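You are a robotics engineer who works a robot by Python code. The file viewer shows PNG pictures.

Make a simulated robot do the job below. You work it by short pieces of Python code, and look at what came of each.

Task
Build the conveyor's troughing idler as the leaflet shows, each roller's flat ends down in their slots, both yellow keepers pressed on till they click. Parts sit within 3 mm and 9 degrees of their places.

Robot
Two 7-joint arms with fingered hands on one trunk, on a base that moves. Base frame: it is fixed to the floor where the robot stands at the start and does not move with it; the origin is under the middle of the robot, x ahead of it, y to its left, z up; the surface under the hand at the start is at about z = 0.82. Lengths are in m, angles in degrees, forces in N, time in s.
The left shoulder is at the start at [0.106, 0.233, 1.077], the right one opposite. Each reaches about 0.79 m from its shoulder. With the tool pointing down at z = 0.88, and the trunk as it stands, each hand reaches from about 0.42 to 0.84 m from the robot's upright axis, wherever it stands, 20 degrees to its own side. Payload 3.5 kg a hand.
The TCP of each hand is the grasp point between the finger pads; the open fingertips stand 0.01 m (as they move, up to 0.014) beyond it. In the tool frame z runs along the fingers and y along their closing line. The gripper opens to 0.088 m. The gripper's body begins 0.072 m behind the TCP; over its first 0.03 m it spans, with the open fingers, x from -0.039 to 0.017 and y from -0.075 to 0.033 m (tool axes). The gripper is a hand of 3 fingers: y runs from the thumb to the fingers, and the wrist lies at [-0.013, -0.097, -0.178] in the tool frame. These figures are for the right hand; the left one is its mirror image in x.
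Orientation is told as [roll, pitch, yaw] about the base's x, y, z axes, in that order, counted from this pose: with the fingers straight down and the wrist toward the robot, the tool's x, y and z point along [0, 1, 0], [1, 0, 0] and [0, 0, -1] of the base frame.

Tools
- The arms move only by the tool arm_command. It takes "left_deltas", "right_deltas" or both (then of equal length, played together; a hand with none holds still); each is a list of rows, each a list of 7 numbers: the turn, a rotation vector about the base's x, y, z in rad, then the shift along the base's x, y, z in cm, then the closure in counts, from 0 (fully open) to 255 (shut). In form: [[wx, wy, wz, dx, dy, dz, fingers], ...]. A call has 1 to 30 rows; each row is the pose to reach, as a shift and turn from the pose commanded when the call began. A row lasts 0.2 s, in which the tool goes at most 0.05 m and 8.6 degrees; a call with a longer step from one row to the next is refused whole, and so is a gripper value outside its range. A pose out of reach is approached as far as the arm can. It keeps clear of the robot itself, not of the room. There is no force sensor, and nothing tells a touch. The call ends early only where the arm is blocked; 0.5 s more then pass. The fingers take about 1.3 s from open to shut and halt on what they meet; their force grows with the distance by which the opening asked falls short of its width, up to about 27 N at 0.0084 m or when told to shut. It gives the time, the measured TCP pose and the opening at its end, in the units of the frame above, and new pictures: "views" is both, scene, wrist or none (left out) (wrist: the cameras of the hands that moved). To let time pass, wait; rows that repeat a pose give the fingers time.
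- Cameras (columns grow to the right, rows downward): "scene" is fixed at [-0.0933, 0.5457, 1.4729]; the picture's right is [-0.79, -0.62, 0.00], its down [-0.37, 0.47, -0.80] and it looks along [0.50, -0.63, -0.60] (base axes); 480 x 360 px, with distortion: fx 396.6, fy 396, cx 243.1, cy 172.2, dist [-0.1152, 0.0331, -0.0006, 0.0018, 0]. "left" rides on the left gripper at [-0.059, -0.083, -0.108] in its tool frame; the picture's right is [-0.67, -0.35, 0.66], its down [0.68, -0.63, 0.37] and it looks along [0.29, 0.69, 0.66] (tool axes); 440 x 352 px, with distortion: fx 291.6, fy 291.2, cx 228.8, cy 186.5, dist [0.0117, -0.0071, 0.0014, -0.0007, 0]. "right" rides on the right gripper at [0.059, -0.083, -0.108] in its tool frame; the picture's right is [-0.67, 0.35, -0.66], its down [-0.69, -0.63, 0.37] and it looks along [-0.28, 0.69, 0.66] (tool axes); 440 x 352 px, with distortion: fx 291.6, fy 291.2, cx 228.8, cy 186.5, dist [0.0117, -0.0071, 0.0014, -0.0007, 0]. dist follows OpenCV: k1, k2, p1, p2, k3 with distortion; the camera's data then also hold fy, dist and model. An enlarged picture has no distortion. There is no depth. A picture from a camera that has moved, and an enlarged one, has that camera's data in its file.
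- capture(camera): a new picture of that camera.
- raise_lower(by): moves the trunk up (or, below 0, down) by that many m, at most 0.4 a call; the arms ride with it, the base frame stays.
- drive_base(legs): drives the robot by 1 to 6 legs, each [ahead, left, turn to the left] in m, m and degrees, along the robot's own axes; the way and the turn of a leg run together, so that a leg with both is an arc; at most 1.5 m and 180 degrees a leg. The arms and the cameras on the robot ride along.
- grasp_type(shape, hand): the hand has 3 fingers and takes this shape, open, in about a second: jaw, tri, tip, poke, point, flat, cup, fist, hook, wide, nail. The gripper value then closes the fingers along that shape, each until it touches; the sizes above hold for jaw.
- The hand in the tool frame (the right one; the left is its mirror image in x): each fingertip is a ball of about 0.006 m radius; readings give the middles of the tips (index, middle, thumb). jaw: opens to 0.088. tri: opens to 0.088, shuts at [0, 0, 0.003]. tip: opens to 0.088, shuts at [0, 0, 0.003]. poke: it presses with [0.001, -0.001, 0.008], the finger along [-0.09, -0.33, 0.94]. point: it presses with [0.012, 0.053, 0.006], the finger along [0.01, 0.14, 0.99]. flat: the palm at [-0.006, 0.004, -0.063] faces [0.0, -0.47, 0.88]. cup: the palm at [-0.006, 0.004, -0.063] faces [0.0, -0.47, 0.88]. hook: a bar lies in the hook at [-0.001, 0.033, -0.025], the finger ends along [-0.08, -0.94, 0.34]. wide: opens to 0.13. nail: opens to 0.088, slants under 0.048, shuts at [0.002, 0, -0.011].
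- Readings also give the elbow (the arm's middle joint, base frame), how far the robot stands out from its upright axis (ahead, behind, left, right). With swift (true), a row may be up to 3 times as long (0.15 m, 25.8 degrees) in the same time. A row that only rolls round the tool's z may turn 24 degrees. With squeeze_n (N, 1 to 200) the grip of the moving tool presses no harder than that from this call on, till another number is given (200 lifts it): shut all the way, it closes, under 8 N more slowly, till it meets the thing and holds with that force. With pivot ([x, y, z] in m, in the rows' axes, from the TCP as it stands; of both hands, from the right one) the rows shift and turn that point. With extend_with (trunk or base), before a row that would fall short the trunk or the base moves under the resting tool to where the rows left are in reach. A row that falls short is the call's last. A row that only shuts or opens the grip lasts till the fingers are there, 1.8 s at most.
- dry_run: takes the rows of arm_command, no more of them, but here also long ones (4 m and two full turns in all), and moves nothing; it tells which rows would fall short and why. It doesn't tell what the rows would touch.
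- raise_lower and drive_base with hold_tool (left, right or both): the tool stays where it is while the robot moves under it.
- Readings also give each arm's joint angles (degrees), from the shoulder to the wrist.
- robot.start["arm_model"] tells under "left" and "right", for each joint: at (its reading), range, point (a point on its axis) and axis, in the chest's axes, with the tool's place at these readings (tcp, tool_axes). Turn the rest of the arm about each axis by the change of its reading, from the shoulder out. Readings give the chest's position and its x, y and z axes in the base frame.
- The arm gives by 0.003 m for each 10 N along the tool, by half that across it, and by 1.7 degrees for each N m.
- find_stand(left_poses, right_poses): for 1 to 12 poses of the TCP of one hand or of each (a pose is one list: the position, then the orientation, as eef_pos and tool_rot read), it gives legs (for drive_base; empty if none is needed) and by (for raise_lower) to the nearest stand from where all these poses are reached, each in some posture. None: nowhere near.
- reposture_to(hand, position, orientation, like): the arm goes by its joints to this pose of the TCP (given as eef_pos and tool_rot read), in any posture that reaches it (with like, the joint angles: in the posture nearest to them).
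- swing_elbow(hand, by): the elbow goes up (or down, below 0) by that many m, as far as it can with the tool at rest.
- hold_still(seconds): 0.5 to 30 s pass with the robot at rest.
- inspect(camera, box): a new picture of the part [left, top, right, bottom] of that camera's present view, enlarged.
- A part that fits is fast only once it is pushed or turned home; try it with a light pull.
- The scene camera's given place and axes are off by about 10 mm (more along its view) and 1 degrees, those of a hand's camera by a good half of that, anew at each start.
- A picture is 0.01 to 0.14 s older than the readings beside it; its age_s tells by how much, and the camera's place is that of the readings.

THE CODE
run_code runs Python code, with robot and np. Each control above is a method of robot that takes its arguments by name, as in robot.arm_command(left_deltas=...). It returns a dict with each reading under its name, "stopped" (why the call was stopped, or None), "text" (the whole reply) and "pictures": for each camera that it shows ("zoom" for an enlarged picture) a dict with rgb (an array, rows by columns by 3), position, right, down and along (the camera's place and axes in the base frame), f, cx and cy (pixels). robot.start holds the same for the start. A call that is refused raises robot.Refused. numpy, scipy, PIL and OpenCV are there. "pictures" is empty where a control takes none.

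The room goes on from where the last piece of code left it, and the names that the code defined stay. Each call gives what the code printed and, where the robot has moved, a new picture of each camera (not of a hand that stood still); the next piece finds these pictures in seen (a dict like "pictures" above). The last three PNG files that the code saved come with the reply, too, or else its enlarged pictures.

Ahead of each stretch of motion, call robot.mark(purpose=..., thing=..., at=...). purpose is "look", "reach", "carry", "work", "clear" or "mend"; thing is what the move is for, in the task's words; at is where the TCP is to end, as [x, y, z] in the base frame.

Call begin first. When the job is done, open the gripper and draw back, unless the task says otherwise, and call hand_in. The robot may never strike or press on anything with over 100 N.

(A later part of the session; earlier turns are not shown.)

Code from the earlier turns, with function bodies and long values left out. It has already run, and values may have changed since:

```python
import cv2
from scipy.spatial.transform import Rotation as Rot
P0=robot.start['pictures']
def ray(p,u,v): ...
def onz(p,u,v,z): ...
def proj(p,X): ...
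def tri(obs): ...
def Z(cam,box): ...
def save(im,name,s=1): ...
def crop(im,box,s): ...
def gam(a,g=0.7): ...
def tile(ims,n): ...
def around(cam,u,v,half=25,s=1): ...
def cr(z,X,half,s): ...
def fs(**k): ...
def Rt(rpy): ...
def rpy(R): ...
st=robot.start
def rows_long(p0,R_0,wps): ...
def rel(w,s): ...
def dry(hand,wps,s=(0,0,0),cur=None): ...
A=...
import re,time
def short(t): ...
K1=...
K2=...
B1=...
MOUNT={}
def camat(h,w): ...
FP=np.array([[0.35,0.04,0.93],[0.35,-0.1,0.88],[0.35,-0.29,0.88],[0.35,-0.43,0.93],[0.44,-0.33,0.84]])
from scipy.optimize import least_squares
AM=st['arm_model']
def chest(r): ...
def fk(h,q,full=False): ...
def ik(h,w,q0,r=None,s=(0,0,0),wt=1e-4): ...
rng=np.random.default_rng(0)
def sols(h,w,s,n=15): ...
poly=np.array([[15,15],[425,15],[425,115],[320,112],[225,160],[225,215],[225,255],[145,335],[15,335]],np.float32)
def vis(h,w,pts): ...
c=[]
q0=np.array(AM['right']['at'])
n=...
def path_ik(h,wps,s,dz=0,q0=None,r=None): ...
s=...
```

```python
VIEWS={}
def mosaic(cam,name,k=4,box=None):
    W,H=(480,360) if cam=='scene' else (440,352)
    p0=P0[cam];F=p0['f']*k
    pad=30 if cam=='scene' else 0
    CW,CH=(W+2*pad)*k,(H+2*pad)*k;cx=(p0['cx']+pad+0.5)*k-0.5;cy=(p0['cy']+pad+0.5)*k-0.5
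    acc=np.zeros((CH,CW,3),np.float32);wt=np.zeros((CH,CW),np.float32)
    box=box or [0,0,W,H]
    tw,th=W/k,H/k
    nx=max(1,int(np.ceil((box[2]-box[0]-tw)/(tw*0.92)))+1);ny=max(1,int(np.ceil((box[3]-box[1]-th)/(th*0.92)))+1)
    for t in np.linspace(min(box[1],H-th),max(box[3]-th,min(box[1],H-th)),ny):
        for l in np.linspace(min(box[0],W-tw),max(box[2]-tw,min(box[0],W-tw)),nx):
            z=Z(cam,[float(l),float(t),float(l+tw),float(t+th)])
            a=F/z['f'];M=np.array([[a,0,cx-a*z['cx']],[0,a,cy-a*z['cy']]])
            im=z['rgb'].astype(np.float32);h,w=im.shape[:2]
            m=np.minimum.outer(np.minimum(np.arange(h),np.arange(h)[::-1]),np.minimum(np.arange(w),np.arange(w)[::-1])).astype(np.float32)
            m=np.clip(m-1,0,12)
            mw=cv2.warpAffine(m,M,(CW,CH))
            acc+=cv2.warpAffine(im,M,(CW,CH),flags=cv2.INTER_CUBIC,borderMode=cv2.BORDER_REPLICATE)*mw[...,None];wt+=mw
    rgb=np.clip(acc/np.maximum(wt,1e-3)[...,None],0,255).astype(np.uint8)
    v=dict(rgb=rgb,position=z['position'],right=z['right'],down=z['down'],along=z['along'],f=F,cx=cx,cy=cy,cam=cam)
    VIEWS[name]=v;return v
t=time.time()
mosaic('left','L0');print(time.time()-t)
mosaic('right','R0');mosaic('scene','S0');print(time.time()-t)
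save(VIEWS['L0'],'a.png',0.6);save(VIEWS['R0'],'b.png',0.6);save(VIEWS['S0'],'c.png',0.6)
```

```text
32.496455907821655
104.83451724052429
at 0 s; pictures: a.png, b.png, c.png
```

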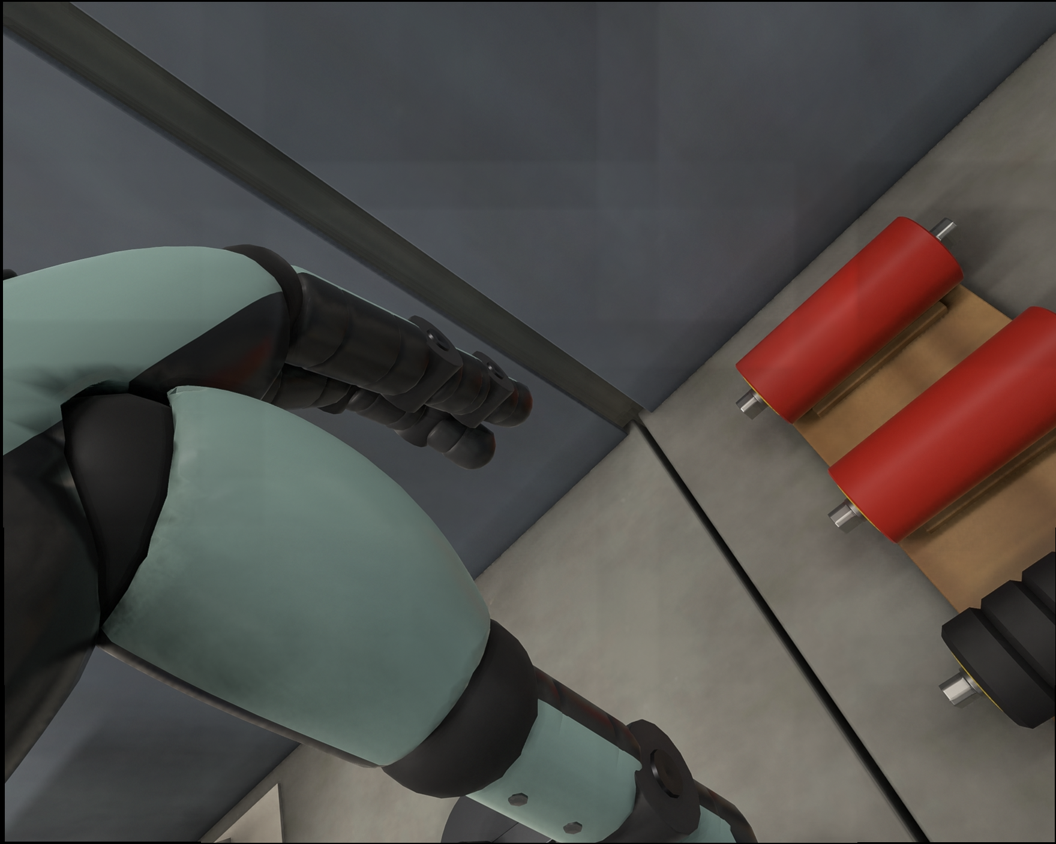

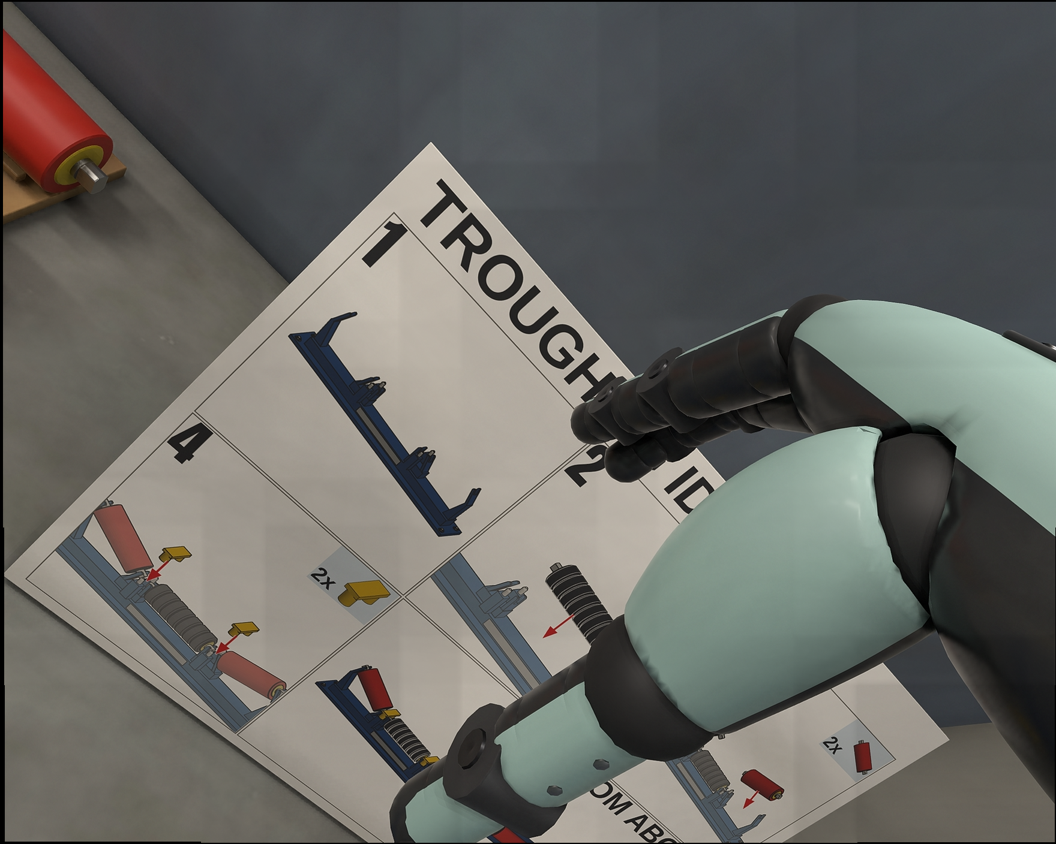

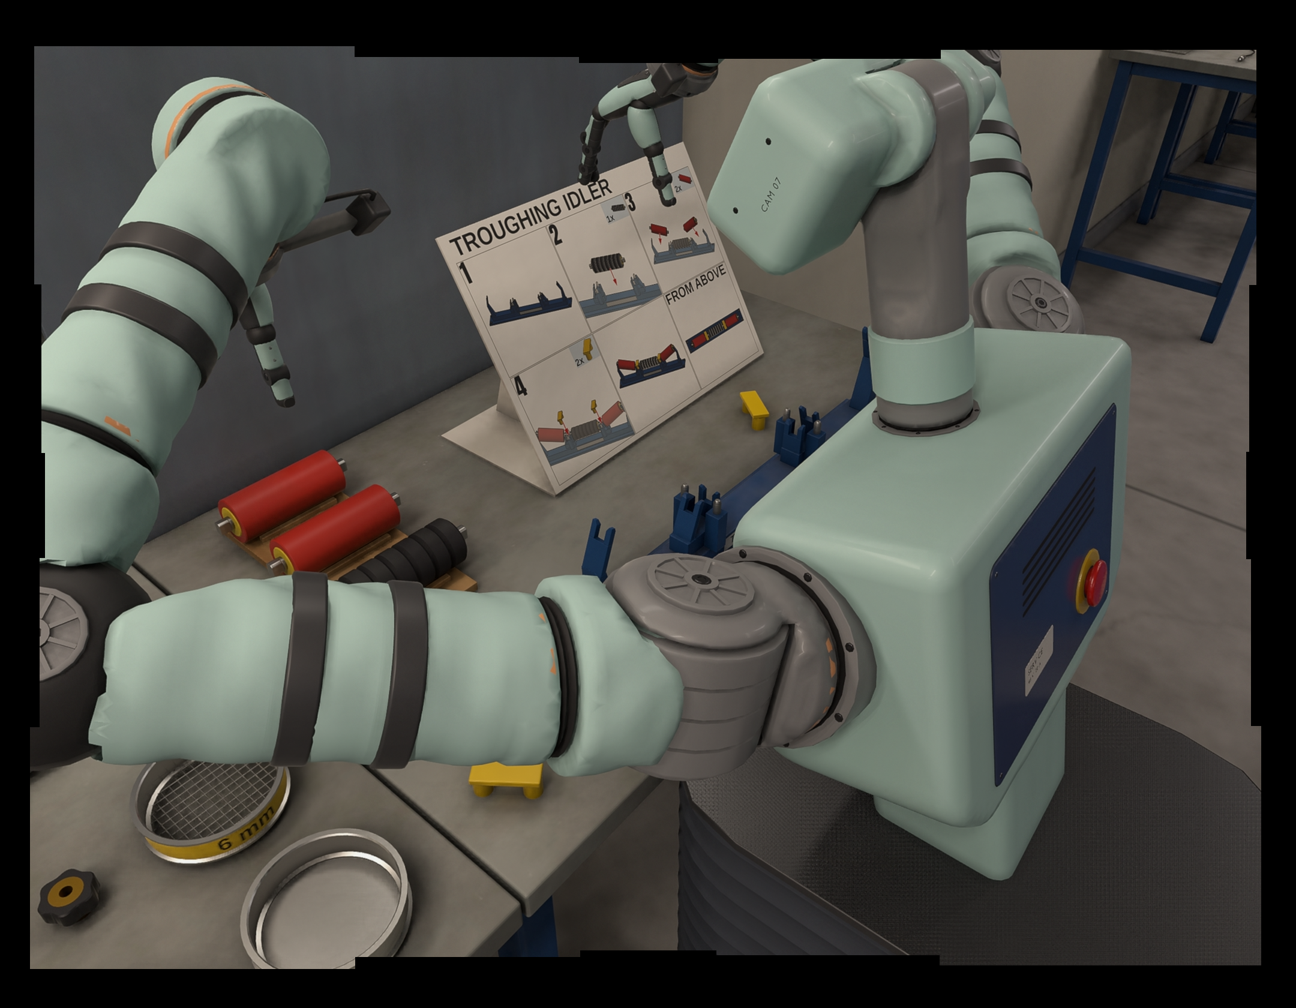

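```python
LOG=[]
robot.mark(purpose='reach',thing='black centre roller',at=[0.43,0.07,1.116])
th=-8;v=Rot.from_euler('z',-th/2,degrees=True).apply([-0.09,-0.10,0])
cur=robot.drive_base(legs=[[float(v[0]),float(v[1]),th]]);LOG.append(cur)
print(cur['text'])
```

```text
time: 1.9
left_eef_pos: [0.4472, 0.064, 1.1161]
left_tool_rot: [0.0, 0.0, -7.9]
left_finger_gap: 0.0879
left_shape: jaw
left_fingertips: [[-0.0052, 0.0482, 0.0018], [0.0088, 0.0508, 0.0027], [0.0001, -0.0503, 0.002]]
left_joint angles: [103.4, 81.6, -47.3, 112.7, 124.8, -116.6, 94.7]
left_elbow: [0.2463, 0.3234, 1.1692]
right_eef_pos: [0.3586, -0.3328, 1.1519]
right_tool_rot: [0.0, 0.2, -7.9]
right_finger_gap: 0.0878
right_shape: jaw
right_fingertips: [[0.0057, 0.049, 0.0019], [-0.0088, 0.0495, 0.0036], [0.0003, -0.0504, 0.001]]
right_joint angles: [130.2, 77.3, -70.2, 113.7, -122.3, 112.8, -150.3]
right_elbow: [0.1191, -0.5638, 1.2368]
trunk travel left (down, up): [-0.15, 0.305]
robot x, y, heading: [-0.0889, -0.1035, -7.9]
stands out: [0.573, 0.264, 0.537, 0.493]
chest position: [-0.0441, -0.1061, 1.0666]
chest axes: [[0.9603, -0.1331, -0.2454], [0.1372, 0.9905, -0.0003], [0.2431, -0.0334, 0.9694]]
at 2 s; pictures: scene, right, left
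```

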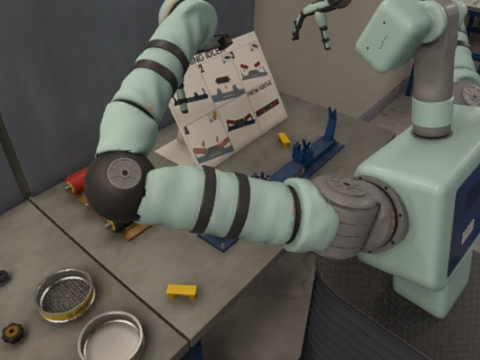

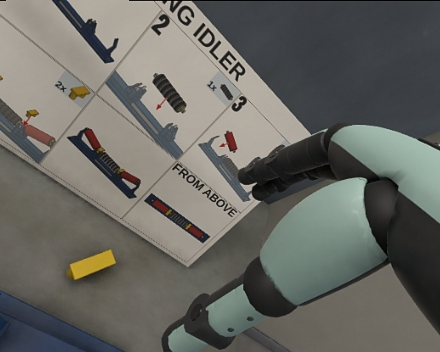

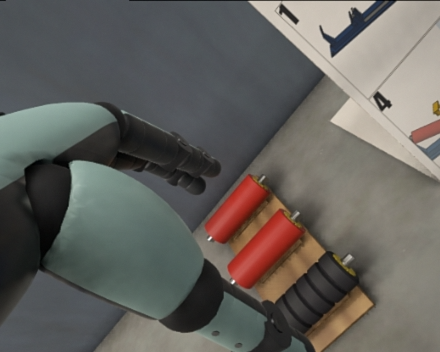

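```python
mosaic('left','L1',box=[190,0,440,352]);mosaic('right','R1',box=[0,0,330,352]);mosaic('scene','S1',box=[130,0,400,320])
save(VIEWS['L1'],'a.png',0.6);save(VIEWS['R1'],'b.png',0.6);save(VIEWS['S1'],'c.png',0.6)
def chk(r,name,h):
    p=VIEWS[name] if isinstance(name,str) else name
    R=Rt(r[h+'_tool_rot']);t=np.array(r[h+'_eef_pos'])
    print(h,R.T@(p['position']-t),np.degrees(Rot.from_matrix(R.T@np.c_[p['right'],p['down'],p['along']]@MOUNT[h][1].T).as_rotvec()))
chk(cur,'L1','left');chk(cur,'R1','right')
```

```text
left [-0.059  -0.0843 -0.1078] [ 0.087   0.0553 -0.0406]
right [ 0.0585 -0.0838 -0.1076] [-0.104  -0.1152  0.0882]
at 2 s; pictures: a.png, b.png, c.png
```

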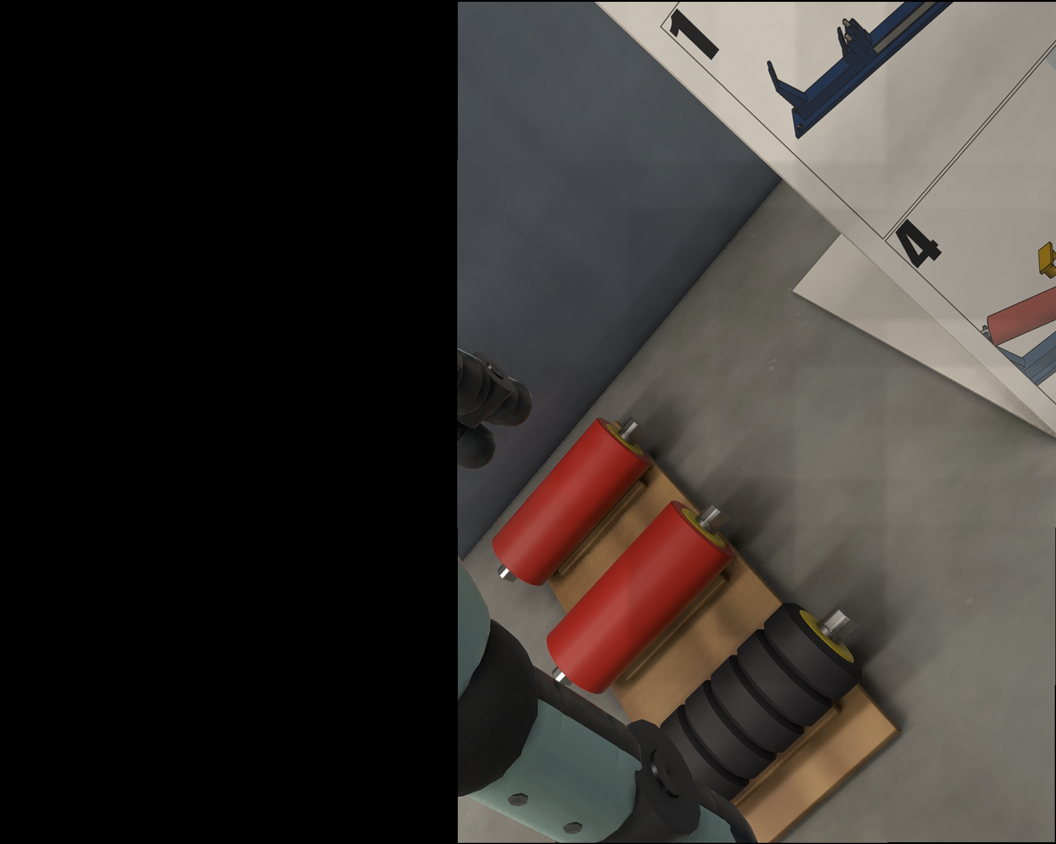

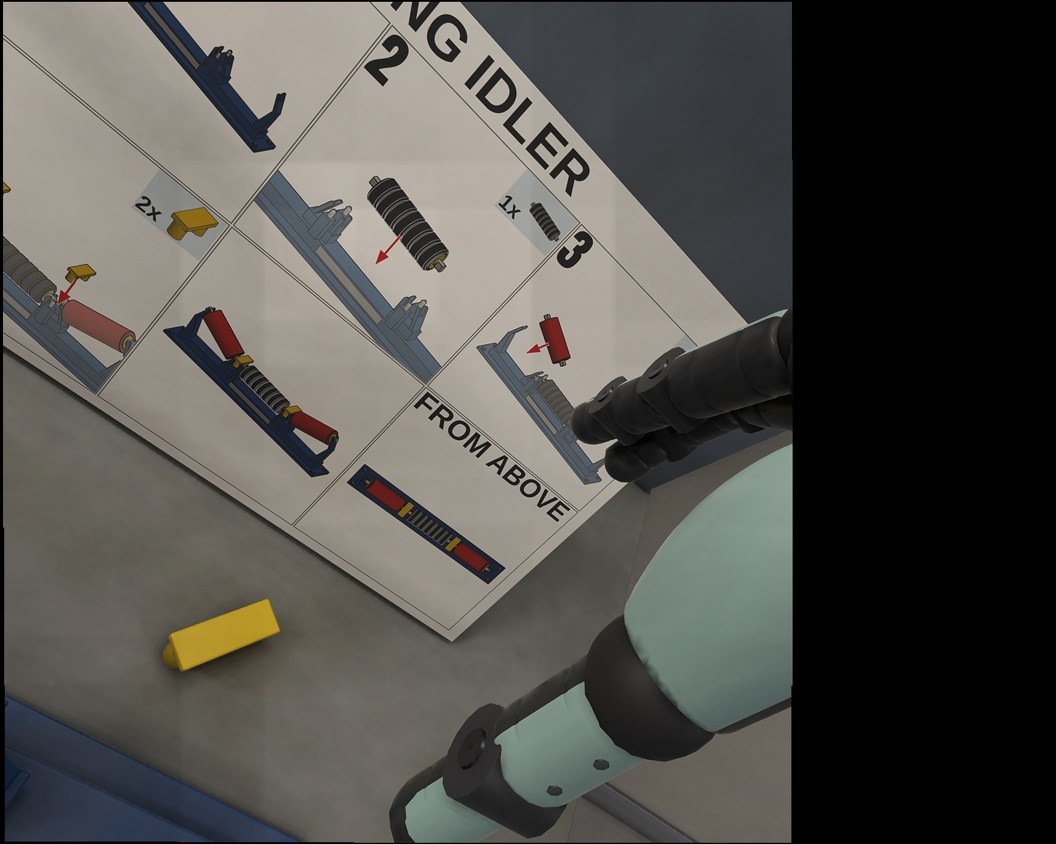

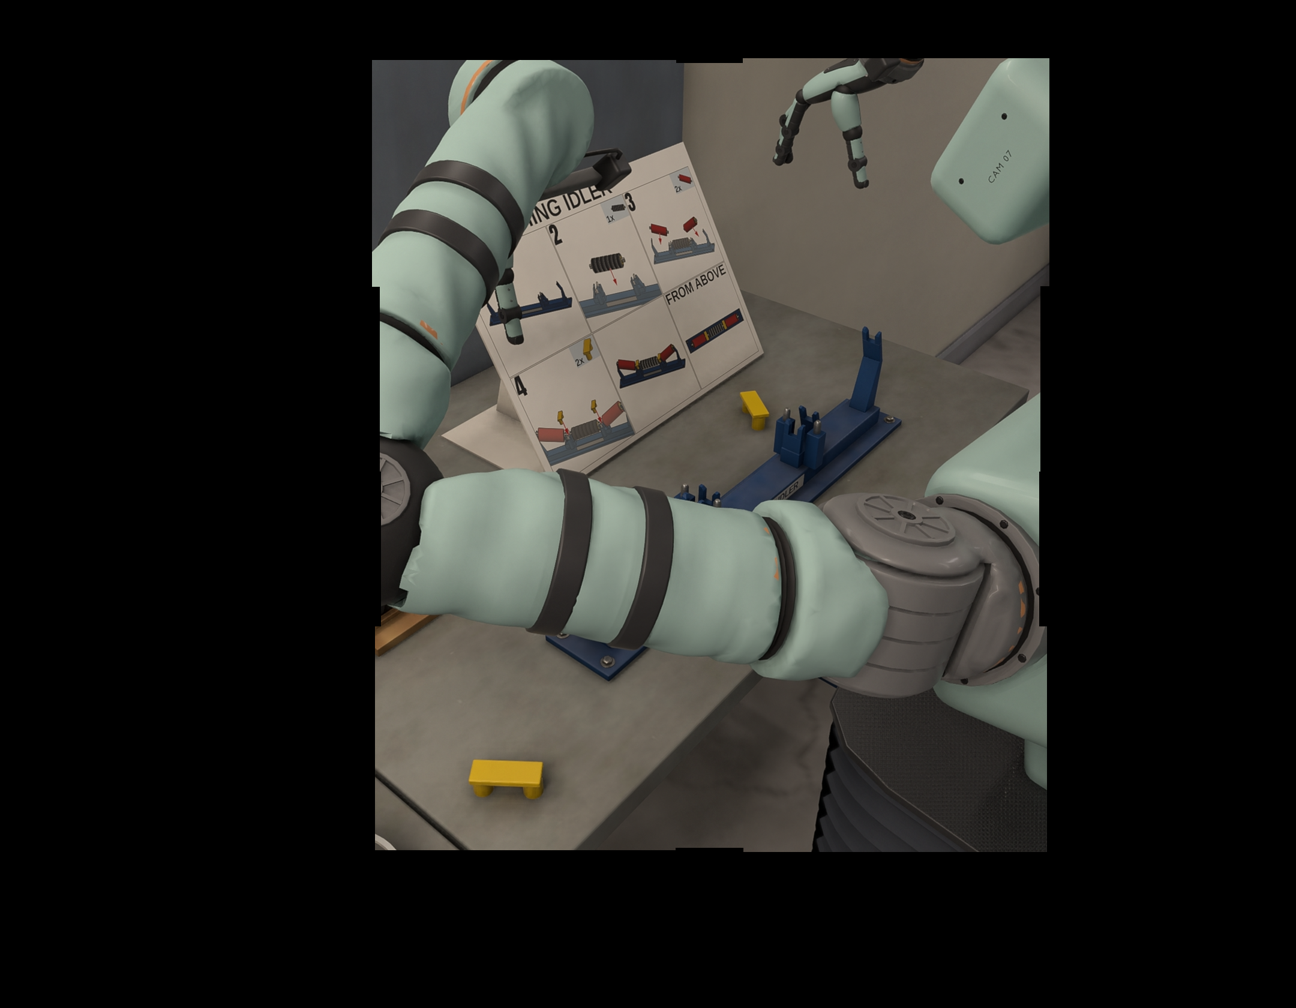

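```python
V=VIEWS
k=1/0.6
TL=tri([(V['R0'],431*k,143*k),(V['S0'],436*k,238*k)]);BL=tri([(V['R0'],5*k,576*k),(V['S0'],557*k,494*k)])
TR=tri([(V['R0'],948*k,739*k),(V['S0'],684*k,142*k)]);BR=tri([(V['R1'],453*k,641*k),(V['S0'],764*k,353*k)])
print(TL,BL,TR,BR)
def ortho(v,O,ex,ey,W,H,res):
    g=np.array([[0,0],[W,0],[W,H],[0,H]],np.float32)
    X=O+g[:,:1]*res*ex+g[:,1:]*res*ey
    Hm=cv2.getPerspectiveTransform(g,proj(v,X).astype(np.float32))
    return cv2.warpPerspective(v['rgb'],Hm,(W,H),flags=cv2.WARP_INVERSE_MAP|cv2.INTER_CUBIC),Hm
ex=TR[0]-TL[0];ex/=np.linalg.norm(ex);ey=BL[0]-TL[0];ey-=ex*(ey@ex);ey/=np.linalg.norm(ey)
O=TL[0]-0.03*ex-0.03*ey
OR={n:ortho(V[n],O,ex,ey,1200,900,0.0004) for n in ('S0','R0','R1','L1')}
save(tile([OR[n][0] for n in OR],2),'a.png',0.5)
```

```text
(array([ 0.6798, -0.068 ,  1.0755]), [0.0079, 0.0079]) (array([ 0.5113, -0.0621,  0.823 ]), [0.0125, 0.0125]) (array([ 0.557 , -0.3439,  1.1441]), [0.0085, 0.0085]) (array([ 0.5123, -0.4903,  0.8157]), [0.0127, 0.0127])
at 2 s; pictures: a.png
```

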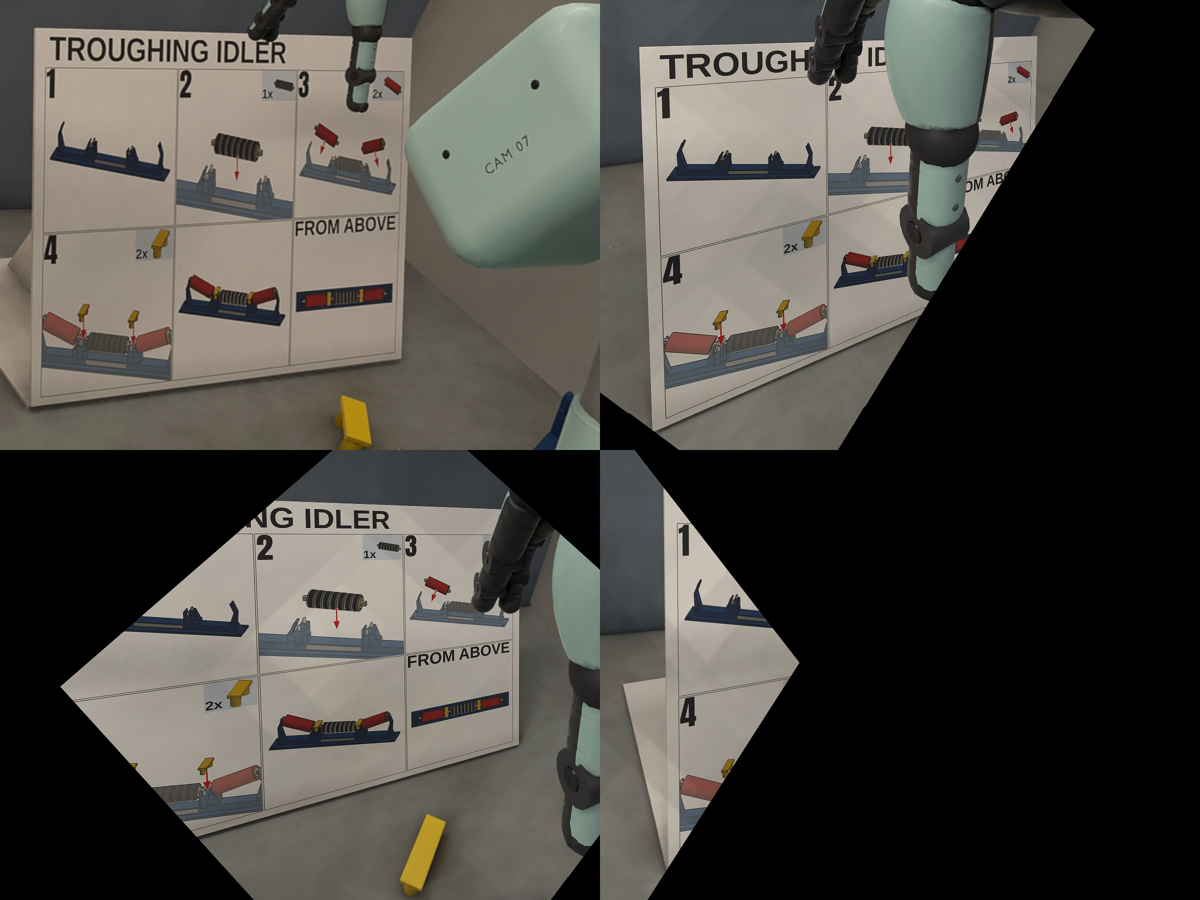

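```python
ex=BR[0]-BL[0];ex/=np.linalg.norm(ex);ey=BL[0]-TL[0];ey-=ex*(ey@ex);ey/=np.linalg.norm(ey)
O=TL[0]-0.04*ex-0.04*ey
OW,OH=1300,980
OR={n:ortho(V[n],O,ex,ey,OW,OH,0.0004) for n in ('S0','R0','R1','L1')}
sift=cv2.SIFT_create()
def gray(a): return cv2.cvtColor(a,cv2.COLOR_RGB2GRAY)
def reg(a,b):
    ka,da=sift.detectAndCompute(gray(a),None);kb,db=sift.detectAndCompute(gray(b),None)
    m=[x for x,y in cv2.BFMatcher().knnMatch(da,db,k=2) if x.distance<0.8*y.distance]
    pa=np.float32([ka[x.queryIdx].pt for x in m]);pb=np.float32([kb[x.trainIdx].pt for x in m])
    ok=np.linalg.norm(pa-pb,axis=1)<130
    Hh,inl=cv2.findHomography(pa[ok],pb[ok],cv2.RANSAC,2.5);return Hh,int(inl.sum())
HH={'S0':OR['S0'][1]};WA={'S0':OR['S0'][0]}
def addleaf(n,ref):
    im,Hm=ortho(V[n],O,ex,ey,OW,OH,0.0004)
    Hh,ni=reg(WA[ref],im);HH[n]=Hm@Hh
    WA[n]=cv2.warpPerspective(V[n]['rgb'],HH[n],(OW,OH),flags=cv2.WARP_INVERSE_MAP|cv2.INTER_CUBIC);print(n,ni)
addleaf('R0','S0');addleaf('R1','S0');addleaf('L1','R0')
g=gray(WA['S0']);mask=np.zeros_like(g);mask[90:880,90:1180]=255
LC=cv2.goodFeaturesToTrack(cv2.GaussianBlur(g,(0,0),1.5),120,0.04,35,mask=mask,blockSize=9)[:,0].round().astype(int)
OBS={}  # point name -> {view:(u,v,sigma_px)}
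def ncc(n,ref='S0',hw=16,sr=7,th=0.85):
    ga=cv2.GaussianBlur(gray(WA[ref]),(0,0),1.0);gb=cv2.GaussianBlur(gray(WA[n]),(0,0),1.3);c=0
    for i,(x,y) in enumerate(LC):
        T=ga[y-hw:y+hw+1,x-hw:x+hw+1];I=gb[y-hw-sr:y+hw+sr+1,x-hw-sr:x+hw+sr+1]
        if I.min()==0: continue
        r=cv2.matchTemplate(I,T,cv2.TM_CCOEFF_NORMED);_,mx,_,(a,b)=cv2.minMaxLoc(r)
        if mx<th or a in(0,2*sr) or b in (0,2*sr): continue
        da=0.5*(r[b,a-1]-r[b,a+1])/(r[b,a-1]-2*r[b,a]+r[b,a+1]);db=0.5*(r[b-1,a]-r[b+1,a])/(r[b-1,a]-2*r[b,a]+r[b+1,a])
        for nn,pt in ((ref,(x,y)),(n,(x+a-sr+da,y+b-sr+db))):
            q=cv2.perspectiveTransform(np.array([[pt]],float),HH[nn])[0,0]
            OBS.setdefault(f'leaf{i}',{})[nn]=(q[0],q[1],1.5)
        c+=1
    print(n,'matches',c)
for n in ('R0','R1','L1'): ncc(n)
ims=[WA[n].copy() for n in WA]
for im,n in zip(ims,WA):
    for i,(x,y) in enumerate(LC):
        if n in OBS.get(f'leaf{i}',{}): cv2.circle(im,(int(x),int(y)),8,(0,255,0),2)
save(tile(ims,2),'a.png',0.5)
```

```text
R0 169
R1 240
L1 27
R0 matches 70
R1 matches 78
L1 matches 9
at 2 s; pictures: a.png
```

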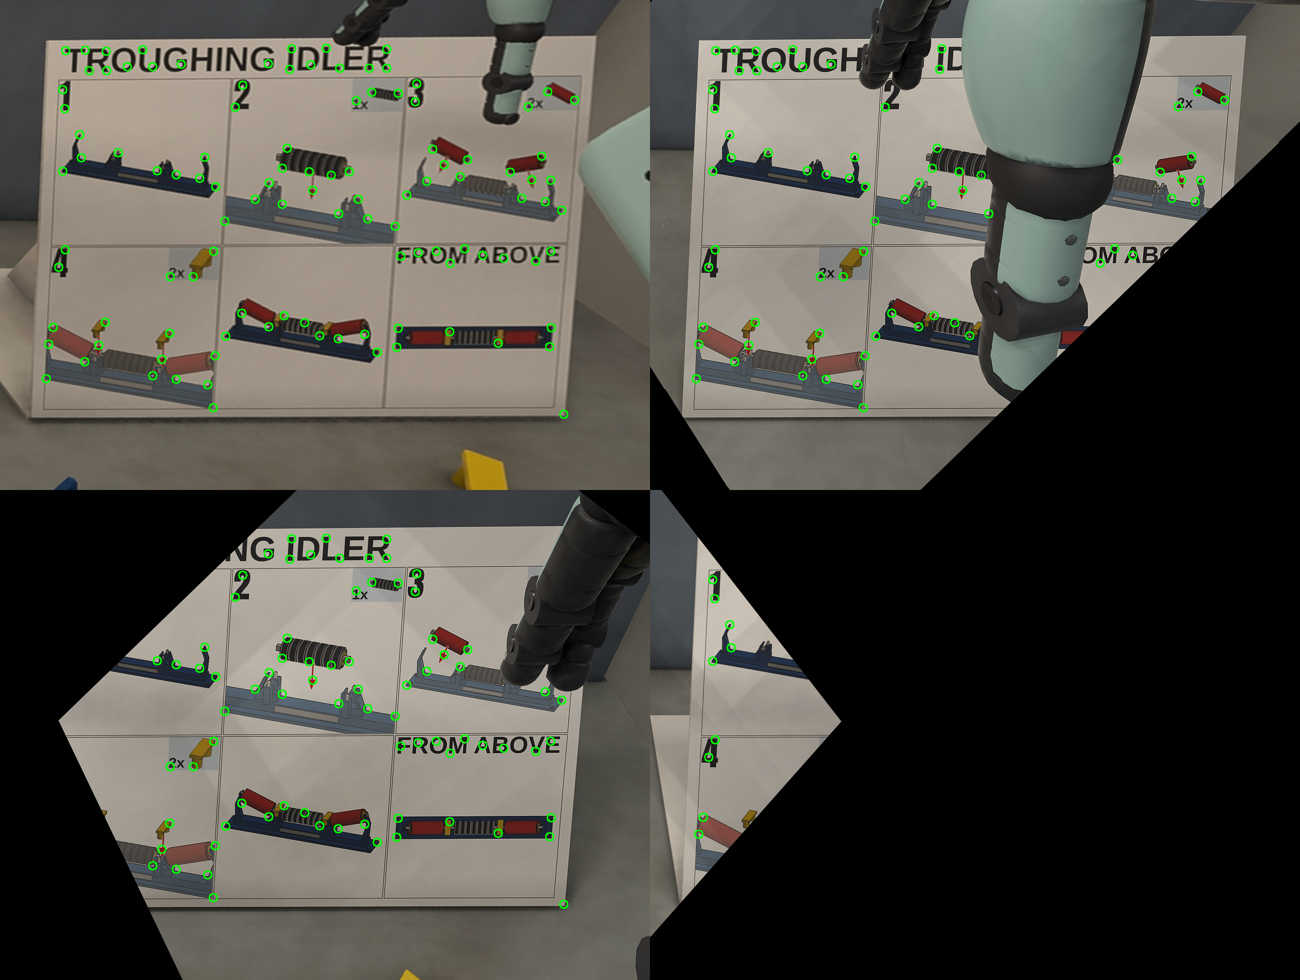

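```python
def gcrop(n,u,v,half=40,s=4,step=20,g=0.7,marks=None,segs=None):
    vv=V[n] if isinstance(n,str) else n
    l,t=int(u-half),int(v-half)
    M=np.array([[s,0,-l*s],[0,s,-t*s]],float)
    a=gam(cv2.warpAffine(vv['rgb'],M,(int(2*half*s),int(2*half*s)),flags=cv2.INTER_CUBIC),g).copy()
    for x in range((l//step+1)*step,l+2*half,step):
        X=int((x-l)*s);cv2.line(a,(X,0),(X,8),(0,255,255),1);cv2.putText(a,str(x),(X-14,20),0,0.38,(0,255,255),1,cv2.LINE_AA)
        for y in range((t//step+1)*step,t+2*half,step): cv2.circle(a,(X,int((y-t)*s)),1,(0,255,255),-1)
    for y in range((t//step+1)*step,t+2*half,step):
        Y=int((y-t)*s);cv2.putText(a,str(y),(1,Y+4),0,0.38,(0,255,255),1,cv2.LINE_AA)
    if isinstance(n,str): cv2.putText(a,n,(a.shape[1]-50,a.shape[0]-6),0,0.5,(255,255,255),1,cv2.LINE_AA)
    for m in (marks if marks is not None else []):
        cv2.drawMarker(a,(int(round((m[0]-l)*s)),int(round((m[1]-t)*s))),(0,255,0),cv2.MARKER_CROSS,9,1)
    for sg in (segs or []):
        pts=((np.array(sg)-[l,t])*s*16).round().astype(np.int32)
        cv2.polylines(a,[pts],False,(0,255,0),1,cv2.LINE_AA,4)
    cv2.rectangle(a,(0,0),(a.shape[1]-1,a.shape[0]-1),(0,0,0),1)
    return a
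def show(lst,n=3,name='a.png',**k): save(tile([gcrop(a,u,v,**k) for a,u,v in lst],n),name)
show([('L0',1250,675),('L1',845,955),('S0',375,875),('L0',1575,380),('L1',1050,715),('R0',155,295),('S0',570,775),('L0',1405,860),('L1',938,1130),('S0',465,945),('L1',1185,862),('S0',658,830),('L1',1395,1040),('S0',770,885),('L0',1598,1150)],4)
show([('L1',1498,1220),('S0',792,970),('L1',1322,485),('S0',737,726),('R0',208,285),('L0',1600,478),('L1',1088,765),('R1',445,1005),('R1',463,1050),('R1',285,1060),('R1',303,1115),('S1',1255,680)],4,'b.png')
show([('L0',850,675),('L0',790,745),('L0',1210,1370),('R0',985,705),('R0',1040,770),('R0',690,1360),('S0',475,660),('S0',1113,325),('S0',982,290),('S1',860,560),('S1',1437,298),('S1',1303,260)],4,'c.png',half=55,s=3,g=0.5)
```

```text
at 2 s; pictures: a.png, b.png, c.png
```

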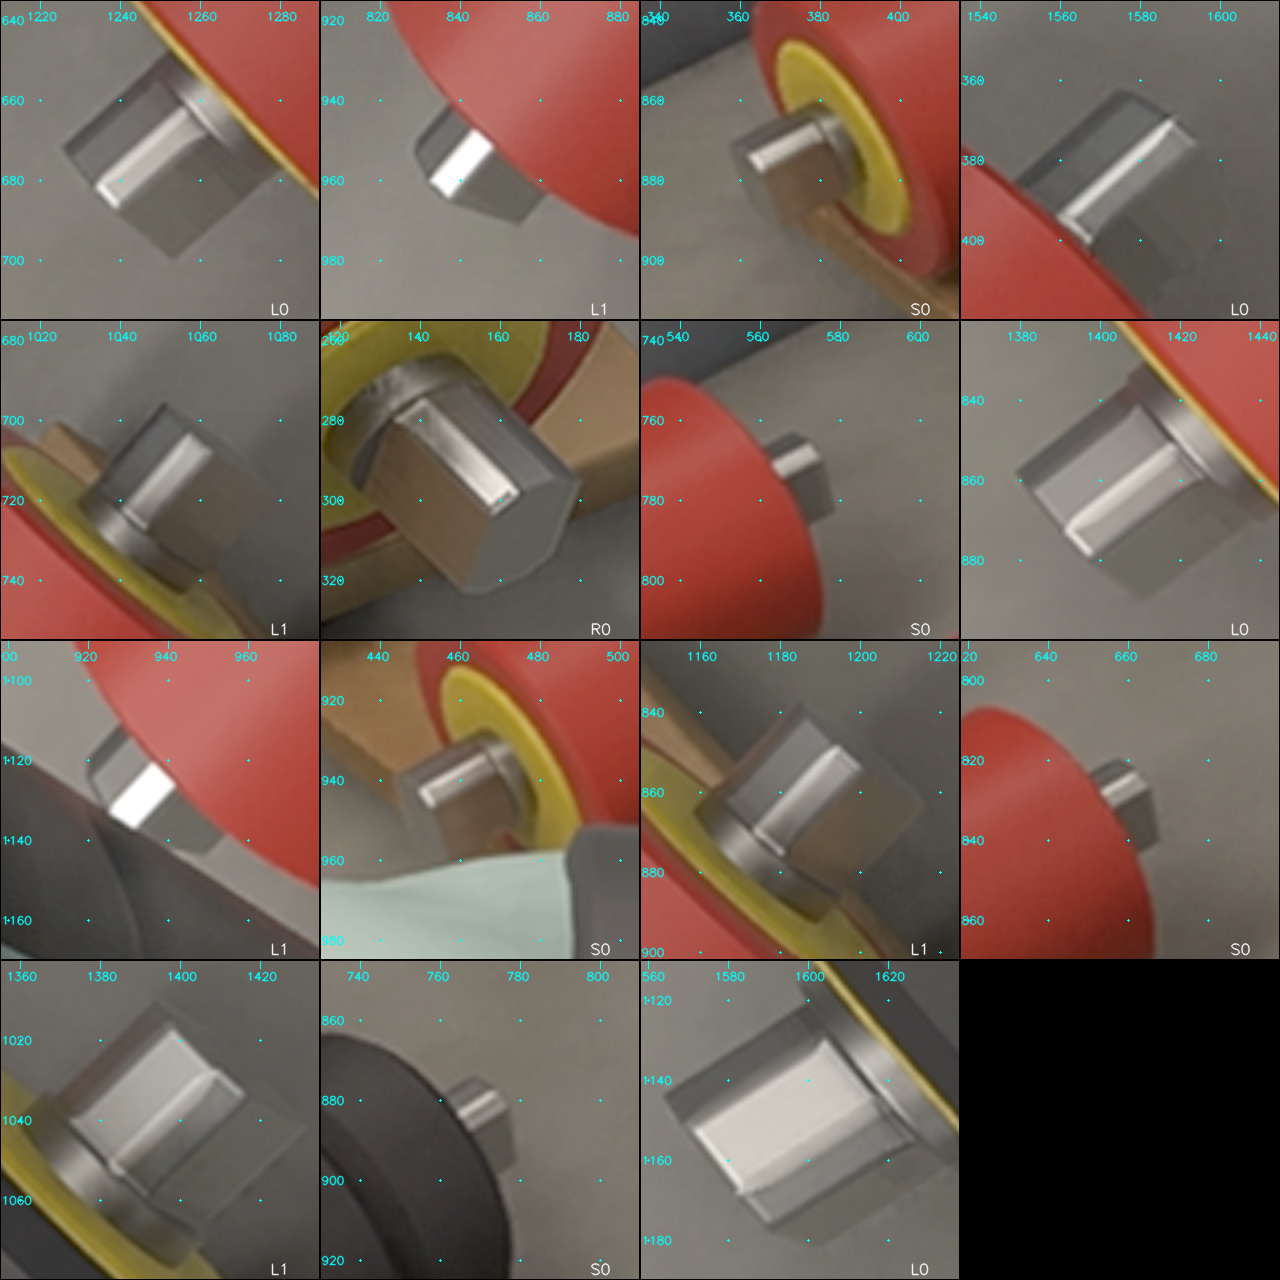

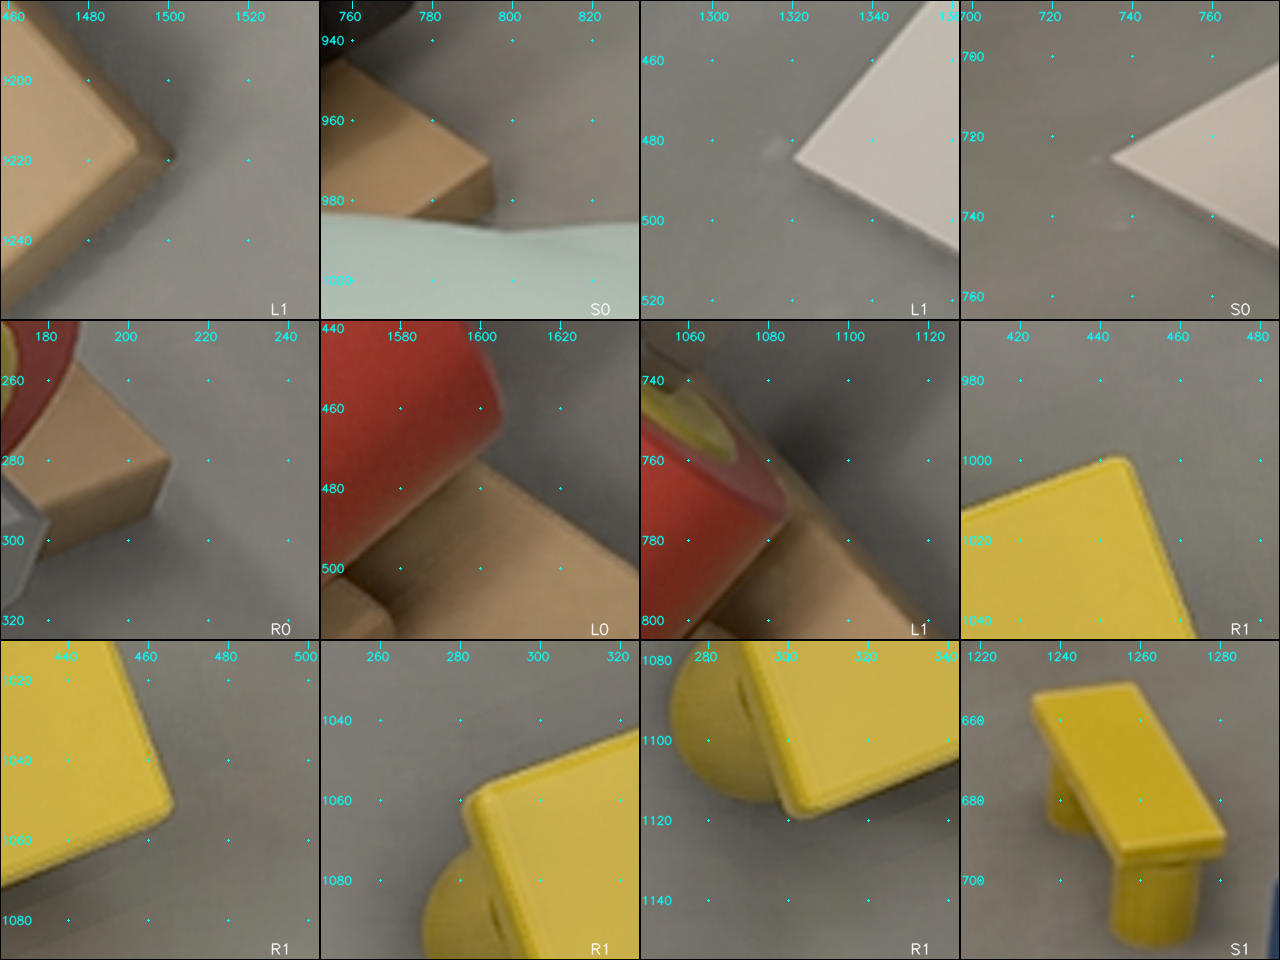

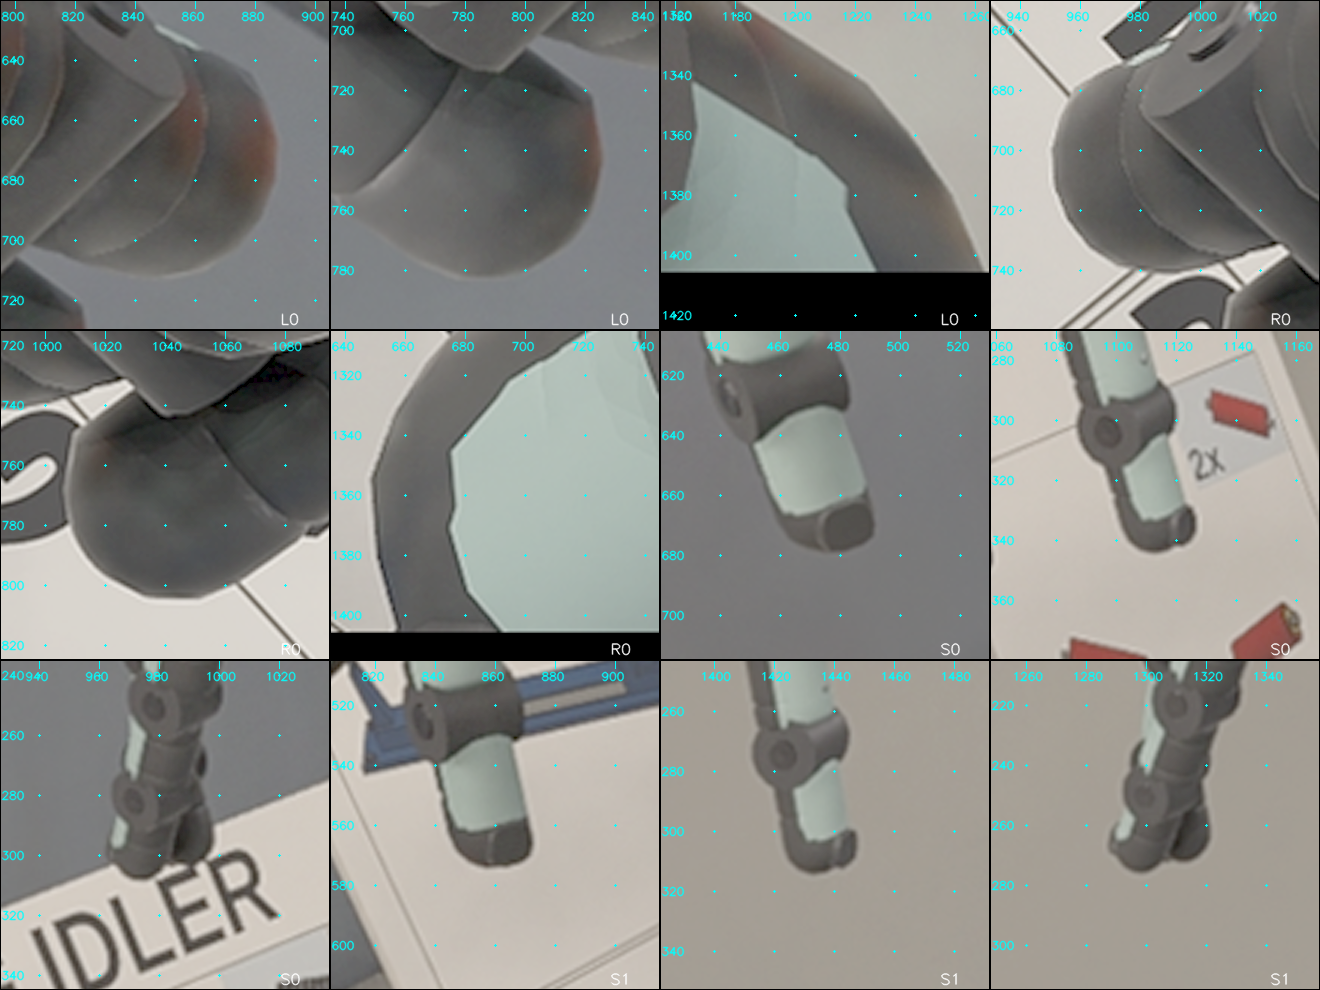

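```python
from scipy.sparse import lil_matrix
for n in ('L0','R0','S0'): V[n]['rd']=st
for n in ('L1','R1','S1'): V[n]['rd']=LOG[0]
def ob(name,sg=1.5,**k):
    for n,(u,v) in k.items(): OBS.setdefault(name,{})[n]=(u,v,sg)
ob('r1LT',L0=(1240,688),L1=(838,965),S0=(365.5,879));ob('r1LB',L0=(1253,699.5),L1=(854,971),S0=(370,891.5))
ob('r1RT',L0=(1594,376),L1=(1063,708.5),R0=(158,304.5),S0=(575,770.5));ob('r1RB',L1=(1075.5,719),R0=(151.5,322.5),S0=(579,782))
ob('r2LT',L0=(1398,880),S0=(453,947.5));ob('r2RT',L1=(1200,855),S0=(664.5,827.5));ob('r2RB',L1=(1216,864),S0=(668,840))
ob('bRT',L1=(1416,1034),S0=(776,882.5));ob('bRB',L1=(1432,1042),S0=(779,895.5))
ob('rackNR',L1=(1493,1218),S0=(794,970.5));ob('foot',L1=(1320.5,484.5),S0=(734.5,725.5))
ob('kRA',R1=(446.5,999.5),S1=(1233,654));ob('kRB',R1=(466,1052),S1=(1258.5,651));ob('kRC',R1=(285.5,1057.5),S1=(1255,692));ob('kRD',R1=(304,1117),S1=(1281,688))
# fingertips: (view, hand, index of tip, u, v, sigma px)
TIPS=[('L0','left',0,847,673,5),('L0','left',1,786,743,5),('R0','right',0,988,702,5),('R0','right',1,1044,767,5),
('S0','left',2,475,665,3),('S1','left',2,857,560,3),('S0','right',2,1112,333,2.5),('S1','right',2,1433,303,2.5),('S0','right',0,974,298,2.5),('S1','right',0,1298,266,2.5),('S0','right',1,989,293,2.5),('S1','right',1,1312,262,2.5)]
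def rdpose(r,h): return np.array(r[h+'_eef_pos']),Rt(r[h+'_tool_rot'])
def AX(p): 
    U,_,Wt=np.linalg.svd(np.c_[p['right'],p['down'],p['along']]);return U@Wt
def nominal():
    for h in ('left','right'):
        cs=[];Ms=[]
        for v in V.values():
            if v['cam']==h:
                t,R=rdpose(v['rd'],h);cs.append(R.T@(v['position']-t));Ms.append(R.T@AX(v))
        MOUNT[h]=(np.mean(cs,0),Rot.from_matrix(Ms).mean().as_matrix())
def toolpose0(v):
    h=v['cam'];t,R=rdpose(v['rd'],h);c,M=MOUNT[h]
    R2=AX(v)@M.T;Rm=Rot.from_matrix([R,R2]).mean().as_matrix();t2=v['position']-Rm@c
    return (t+t2)/2,Rm
CAL={c:np.zeros(6) for c in ('scene','left','right')};VN={};PTS={}
def rv(w): return cv2.Rodrigues(np.asarray(w,float))[0]
def campose(v,cal,vn,tp=None):
    if v['cam']=='scene':
        A=AX(v);return v['position']+A@cal[:3],A@rv(cal[3:])
    t,R=tp or toolpose0(v);t=t+vn[:3];R=rv(vn[3:])@R;c,M=MOUNT[v['cam']]
    return t+R@(c+cal[:3]),R@M@rv(cal[3:])
def C(n):
    v=V[n] if isinstance(n,str) else n
    p,A=campose(v,CAL[v['cam']],VN.get(n,np.zeros(6)) if isinstance(n,str) else np.zeros(6))
    d=dict(v);d.update(position=p,right=A[:,0],down=A[:,1],along=A[:,2]);return d
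EXTRA=[]
def ba(verbose=True):
    nominal()
    names=[k for k,o in OBS.items() if len(o)>=2]
    hv=[n for n,v in V.items() if v['cam']!='scene' and (any(n in OBS[k] for k in names) or any(t[0]==n for t in TIPS))]
    TP={n:toolpose0(V[n]) for n in hv}
    cams=['scene','left','right']
    CC={n:C(n) for n in V}
    X0=[tri([(CC[n],u,v) for n,(u,v,s) in OBS[k].items()])[0] for k in names]
    x0=np.r_[np.concatenate([CAL[c] for c in cams]),np.concatenate([VN.get(n,np.zeros(6)) for n in hv]),np.ravel(X0)]
    o0=18+6*len(hv)
    byv={}
    for i,k in enumerate(names):
        for n,(u,v,s) in OBS[k].items(): byv.setdefault(n,[]).append((i,u,v,s))
    byv={n:np.array(a) for n,a in byv.items()}
    pri=np.r_[[.01]*3,[np.radians(1)]*3,([.005]*3+[np.radians(.55)]*3)*2,([.0005]*3+[np.radians(.07)]*3)*len(hv)]
    def pj(v,p,A,X):
        c=(X-p)@A;return np.c_[v['f']*c[:,0]/c[:,2]+v['cx'],v['f']*c[:,1]/c[:,2]+v['cy']]
    def res(x,det=False):
        X=x[o0:].reshape(-1,3);out=[x[:o0]/pri];D={};cp={}
        for n in set(byv)|{t[0] for t in TIPS}:
            v=V[n];ci=cams.index(v['cam'])
            cp[n]=campose(v,x[6*ci:6*ci+6],x[18+6*hv.index(n):24+6*hv.index(n)] if n in hv else None,TP.get(n))
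        for n,a in byv.items():
            e=pj(V[n],*cp[n],X[a[:,0].astype(int)])-a[:,1:3];D[n]=e;out.append((e/a[:,3:]).ravel())
        et=[]
        for n,h,i,u,vv,s in TIPS:
            v=V[n]
            if v['cam']==h:
                t,R=TP[n];vn=x[18+6*hv.index(n):24+6*hv.index(n)];t=t+vn[:3];R=rv(vn[3:])@R
            else: t,R=rdpose(v['rd'],h)
            e=pj(v,*cp[n],(t+R@np.array(v['rd'][h+'_fingertips'][i]))[None])[0]-[u,vv];et.append(e);out.append(e/s)
        for f in EXTRA: out.append(np.atleast_1d(f(lambda k:X[names.index(k)])))
        return (D,et) if det else np.concatenate(out)
    s=least_squares(res,x0,loss='soft_l1',f_scale=2,x_scale=0.001,max_nfev=40)
    x=s.x;cov=np.linalg.inv(s.jac.T@s.jac);sd=np.sqrt(np.diag(cov))
    for i,c in enumerate(cams):
        CAL[c]=x[6*i:6*i+6];print(c,(CAL[c][:3]*1e3).round(1),np.degrees(CAL[c][3:]).round(2),'sd',(sd[6*i:6*i+3]*1e3).round(1),np.degrees(sd[6*i+3:6*i+6]).round(2))
    for i,n in enumerate(hv): VN[n]=x[18+6*i:24+6*i]
    for i,k in enumerate(names): PTS[k]=x[o0+3*i:o0+3*i+3]
    D,et=res(x,True)
    if verbose:
        for n,e in D.items():
            m=np.linalg.norm(e,axis=1);print(n,len(m),'rms',np.sqrt((m**2).mean()).round(2),'worst',names[int(byv[n][m.argmax(),0])],m.max().round(1),(VN[n][:3]*1e3).round(1) if n in VN else '',np.degrees(VN[n][3:]).round(2) if n in VN else '')
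        print('tips',np.round(et,1).tolist())
        for i,k in enumerate(names):
            if not k.startswith('leaf'): print(k,PTS[k],(sd[o0+3*i:o0+3*i+3]*1e3).round(1))
ba()
```

```text
scene [10.8 -1.2  7. ] [-0.07  0.75 -0.03] sd [3.2 3.5 2.1] [0.21 0.2  0.15]
left [ 8.  10.1  9.7] [-0.19  0.62  0.4 ] sd [1.1 1.2 1.1] [0.29 0.26 0.16]
right [ 1.5 -1.9  1.9] [0.15 0.56 0.04] sd [1.  1.3 0.9] [0.21 0.24 0.12]
S0 120 rms 0.22 worst r1RT 0.9  
R0 72 rms 0.21 worst leaf62 0.8 [0.1 0.4 0. ] [-0.01 -0.02  0.03]
R1 82 rms 0.14 worst leaf62 0.8 [-0.1 -0.2  0. ] [ 0.    0.01 -0.03]
L1 19 rms 0.41 worst r1RB 1.5 [-0.2 -0.1 -0.2] [-0.01  0.03 -0.01]
L0 4 rms 0.37 worst r1LB 0.5 [0.2 0.1 0.1] [ 0.01 -0.02  0.01]
S1 4 rms 0.28 worst kRD 0.4  
tips [[0.3, 4.9], [-2.4, -5.6], [2.0, 1.5], [-1.5, 2.1], [-1.7, 1.4], [-2.3, 2.9], [2.7, -1.8], [-0.6, -1.3], [1.1, -0.3], [-1.9, -0.1], [1.6, 1.0], [-2.0, 1.4]]
r1LT [0.6983 0.2117 0.8603] [2.4 1.4 2.2]
r1LB [0.6977 0.2118 0.8505] [2.5 1.4 2.2]
r1RT [0.6912 0.0625 0.8609] [2.1 1.3 1.8]
r1RB [0.691  0.0626 0.8509] [2.2 1.3 2. ]
r2LT [0.6034 0.2161 0.8603] [2.1 1.1 2.2]
r2RT [0.5969 0.0671 0.8603] [2.1 1.1 2.1]
r2RB [0.596  0.0667 0.8504] [2.1 1.1 2.1]
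bRT [0.5019 0.0614 0.86  ] [1.7 0.9 1.9]
bRB [0.5008 0.061  0.8499] [1.8 1.  1.9]
rackNR [0.4622 0.0884 0.8301] [1.8 1.  1.9]
foot [ 0.6936 -0.0729  0.8239] [3.3 1.8 3.1]
kRA [ 0.4464 -0.3548  0.8437] [2.  1.5 2.3]
kRB [ 0.4338 -0.3701  0.844 ] [1.9 1.6 2.4]
kRC [ 0.4042 -0.3201  0.8437] [1.8 1.4 2.2]
kRD [ 0.3909 -0.3348  0.845 ] [1.8 1.4 2.2]
at 2 s; pictures: none, as the robot has not moved
```

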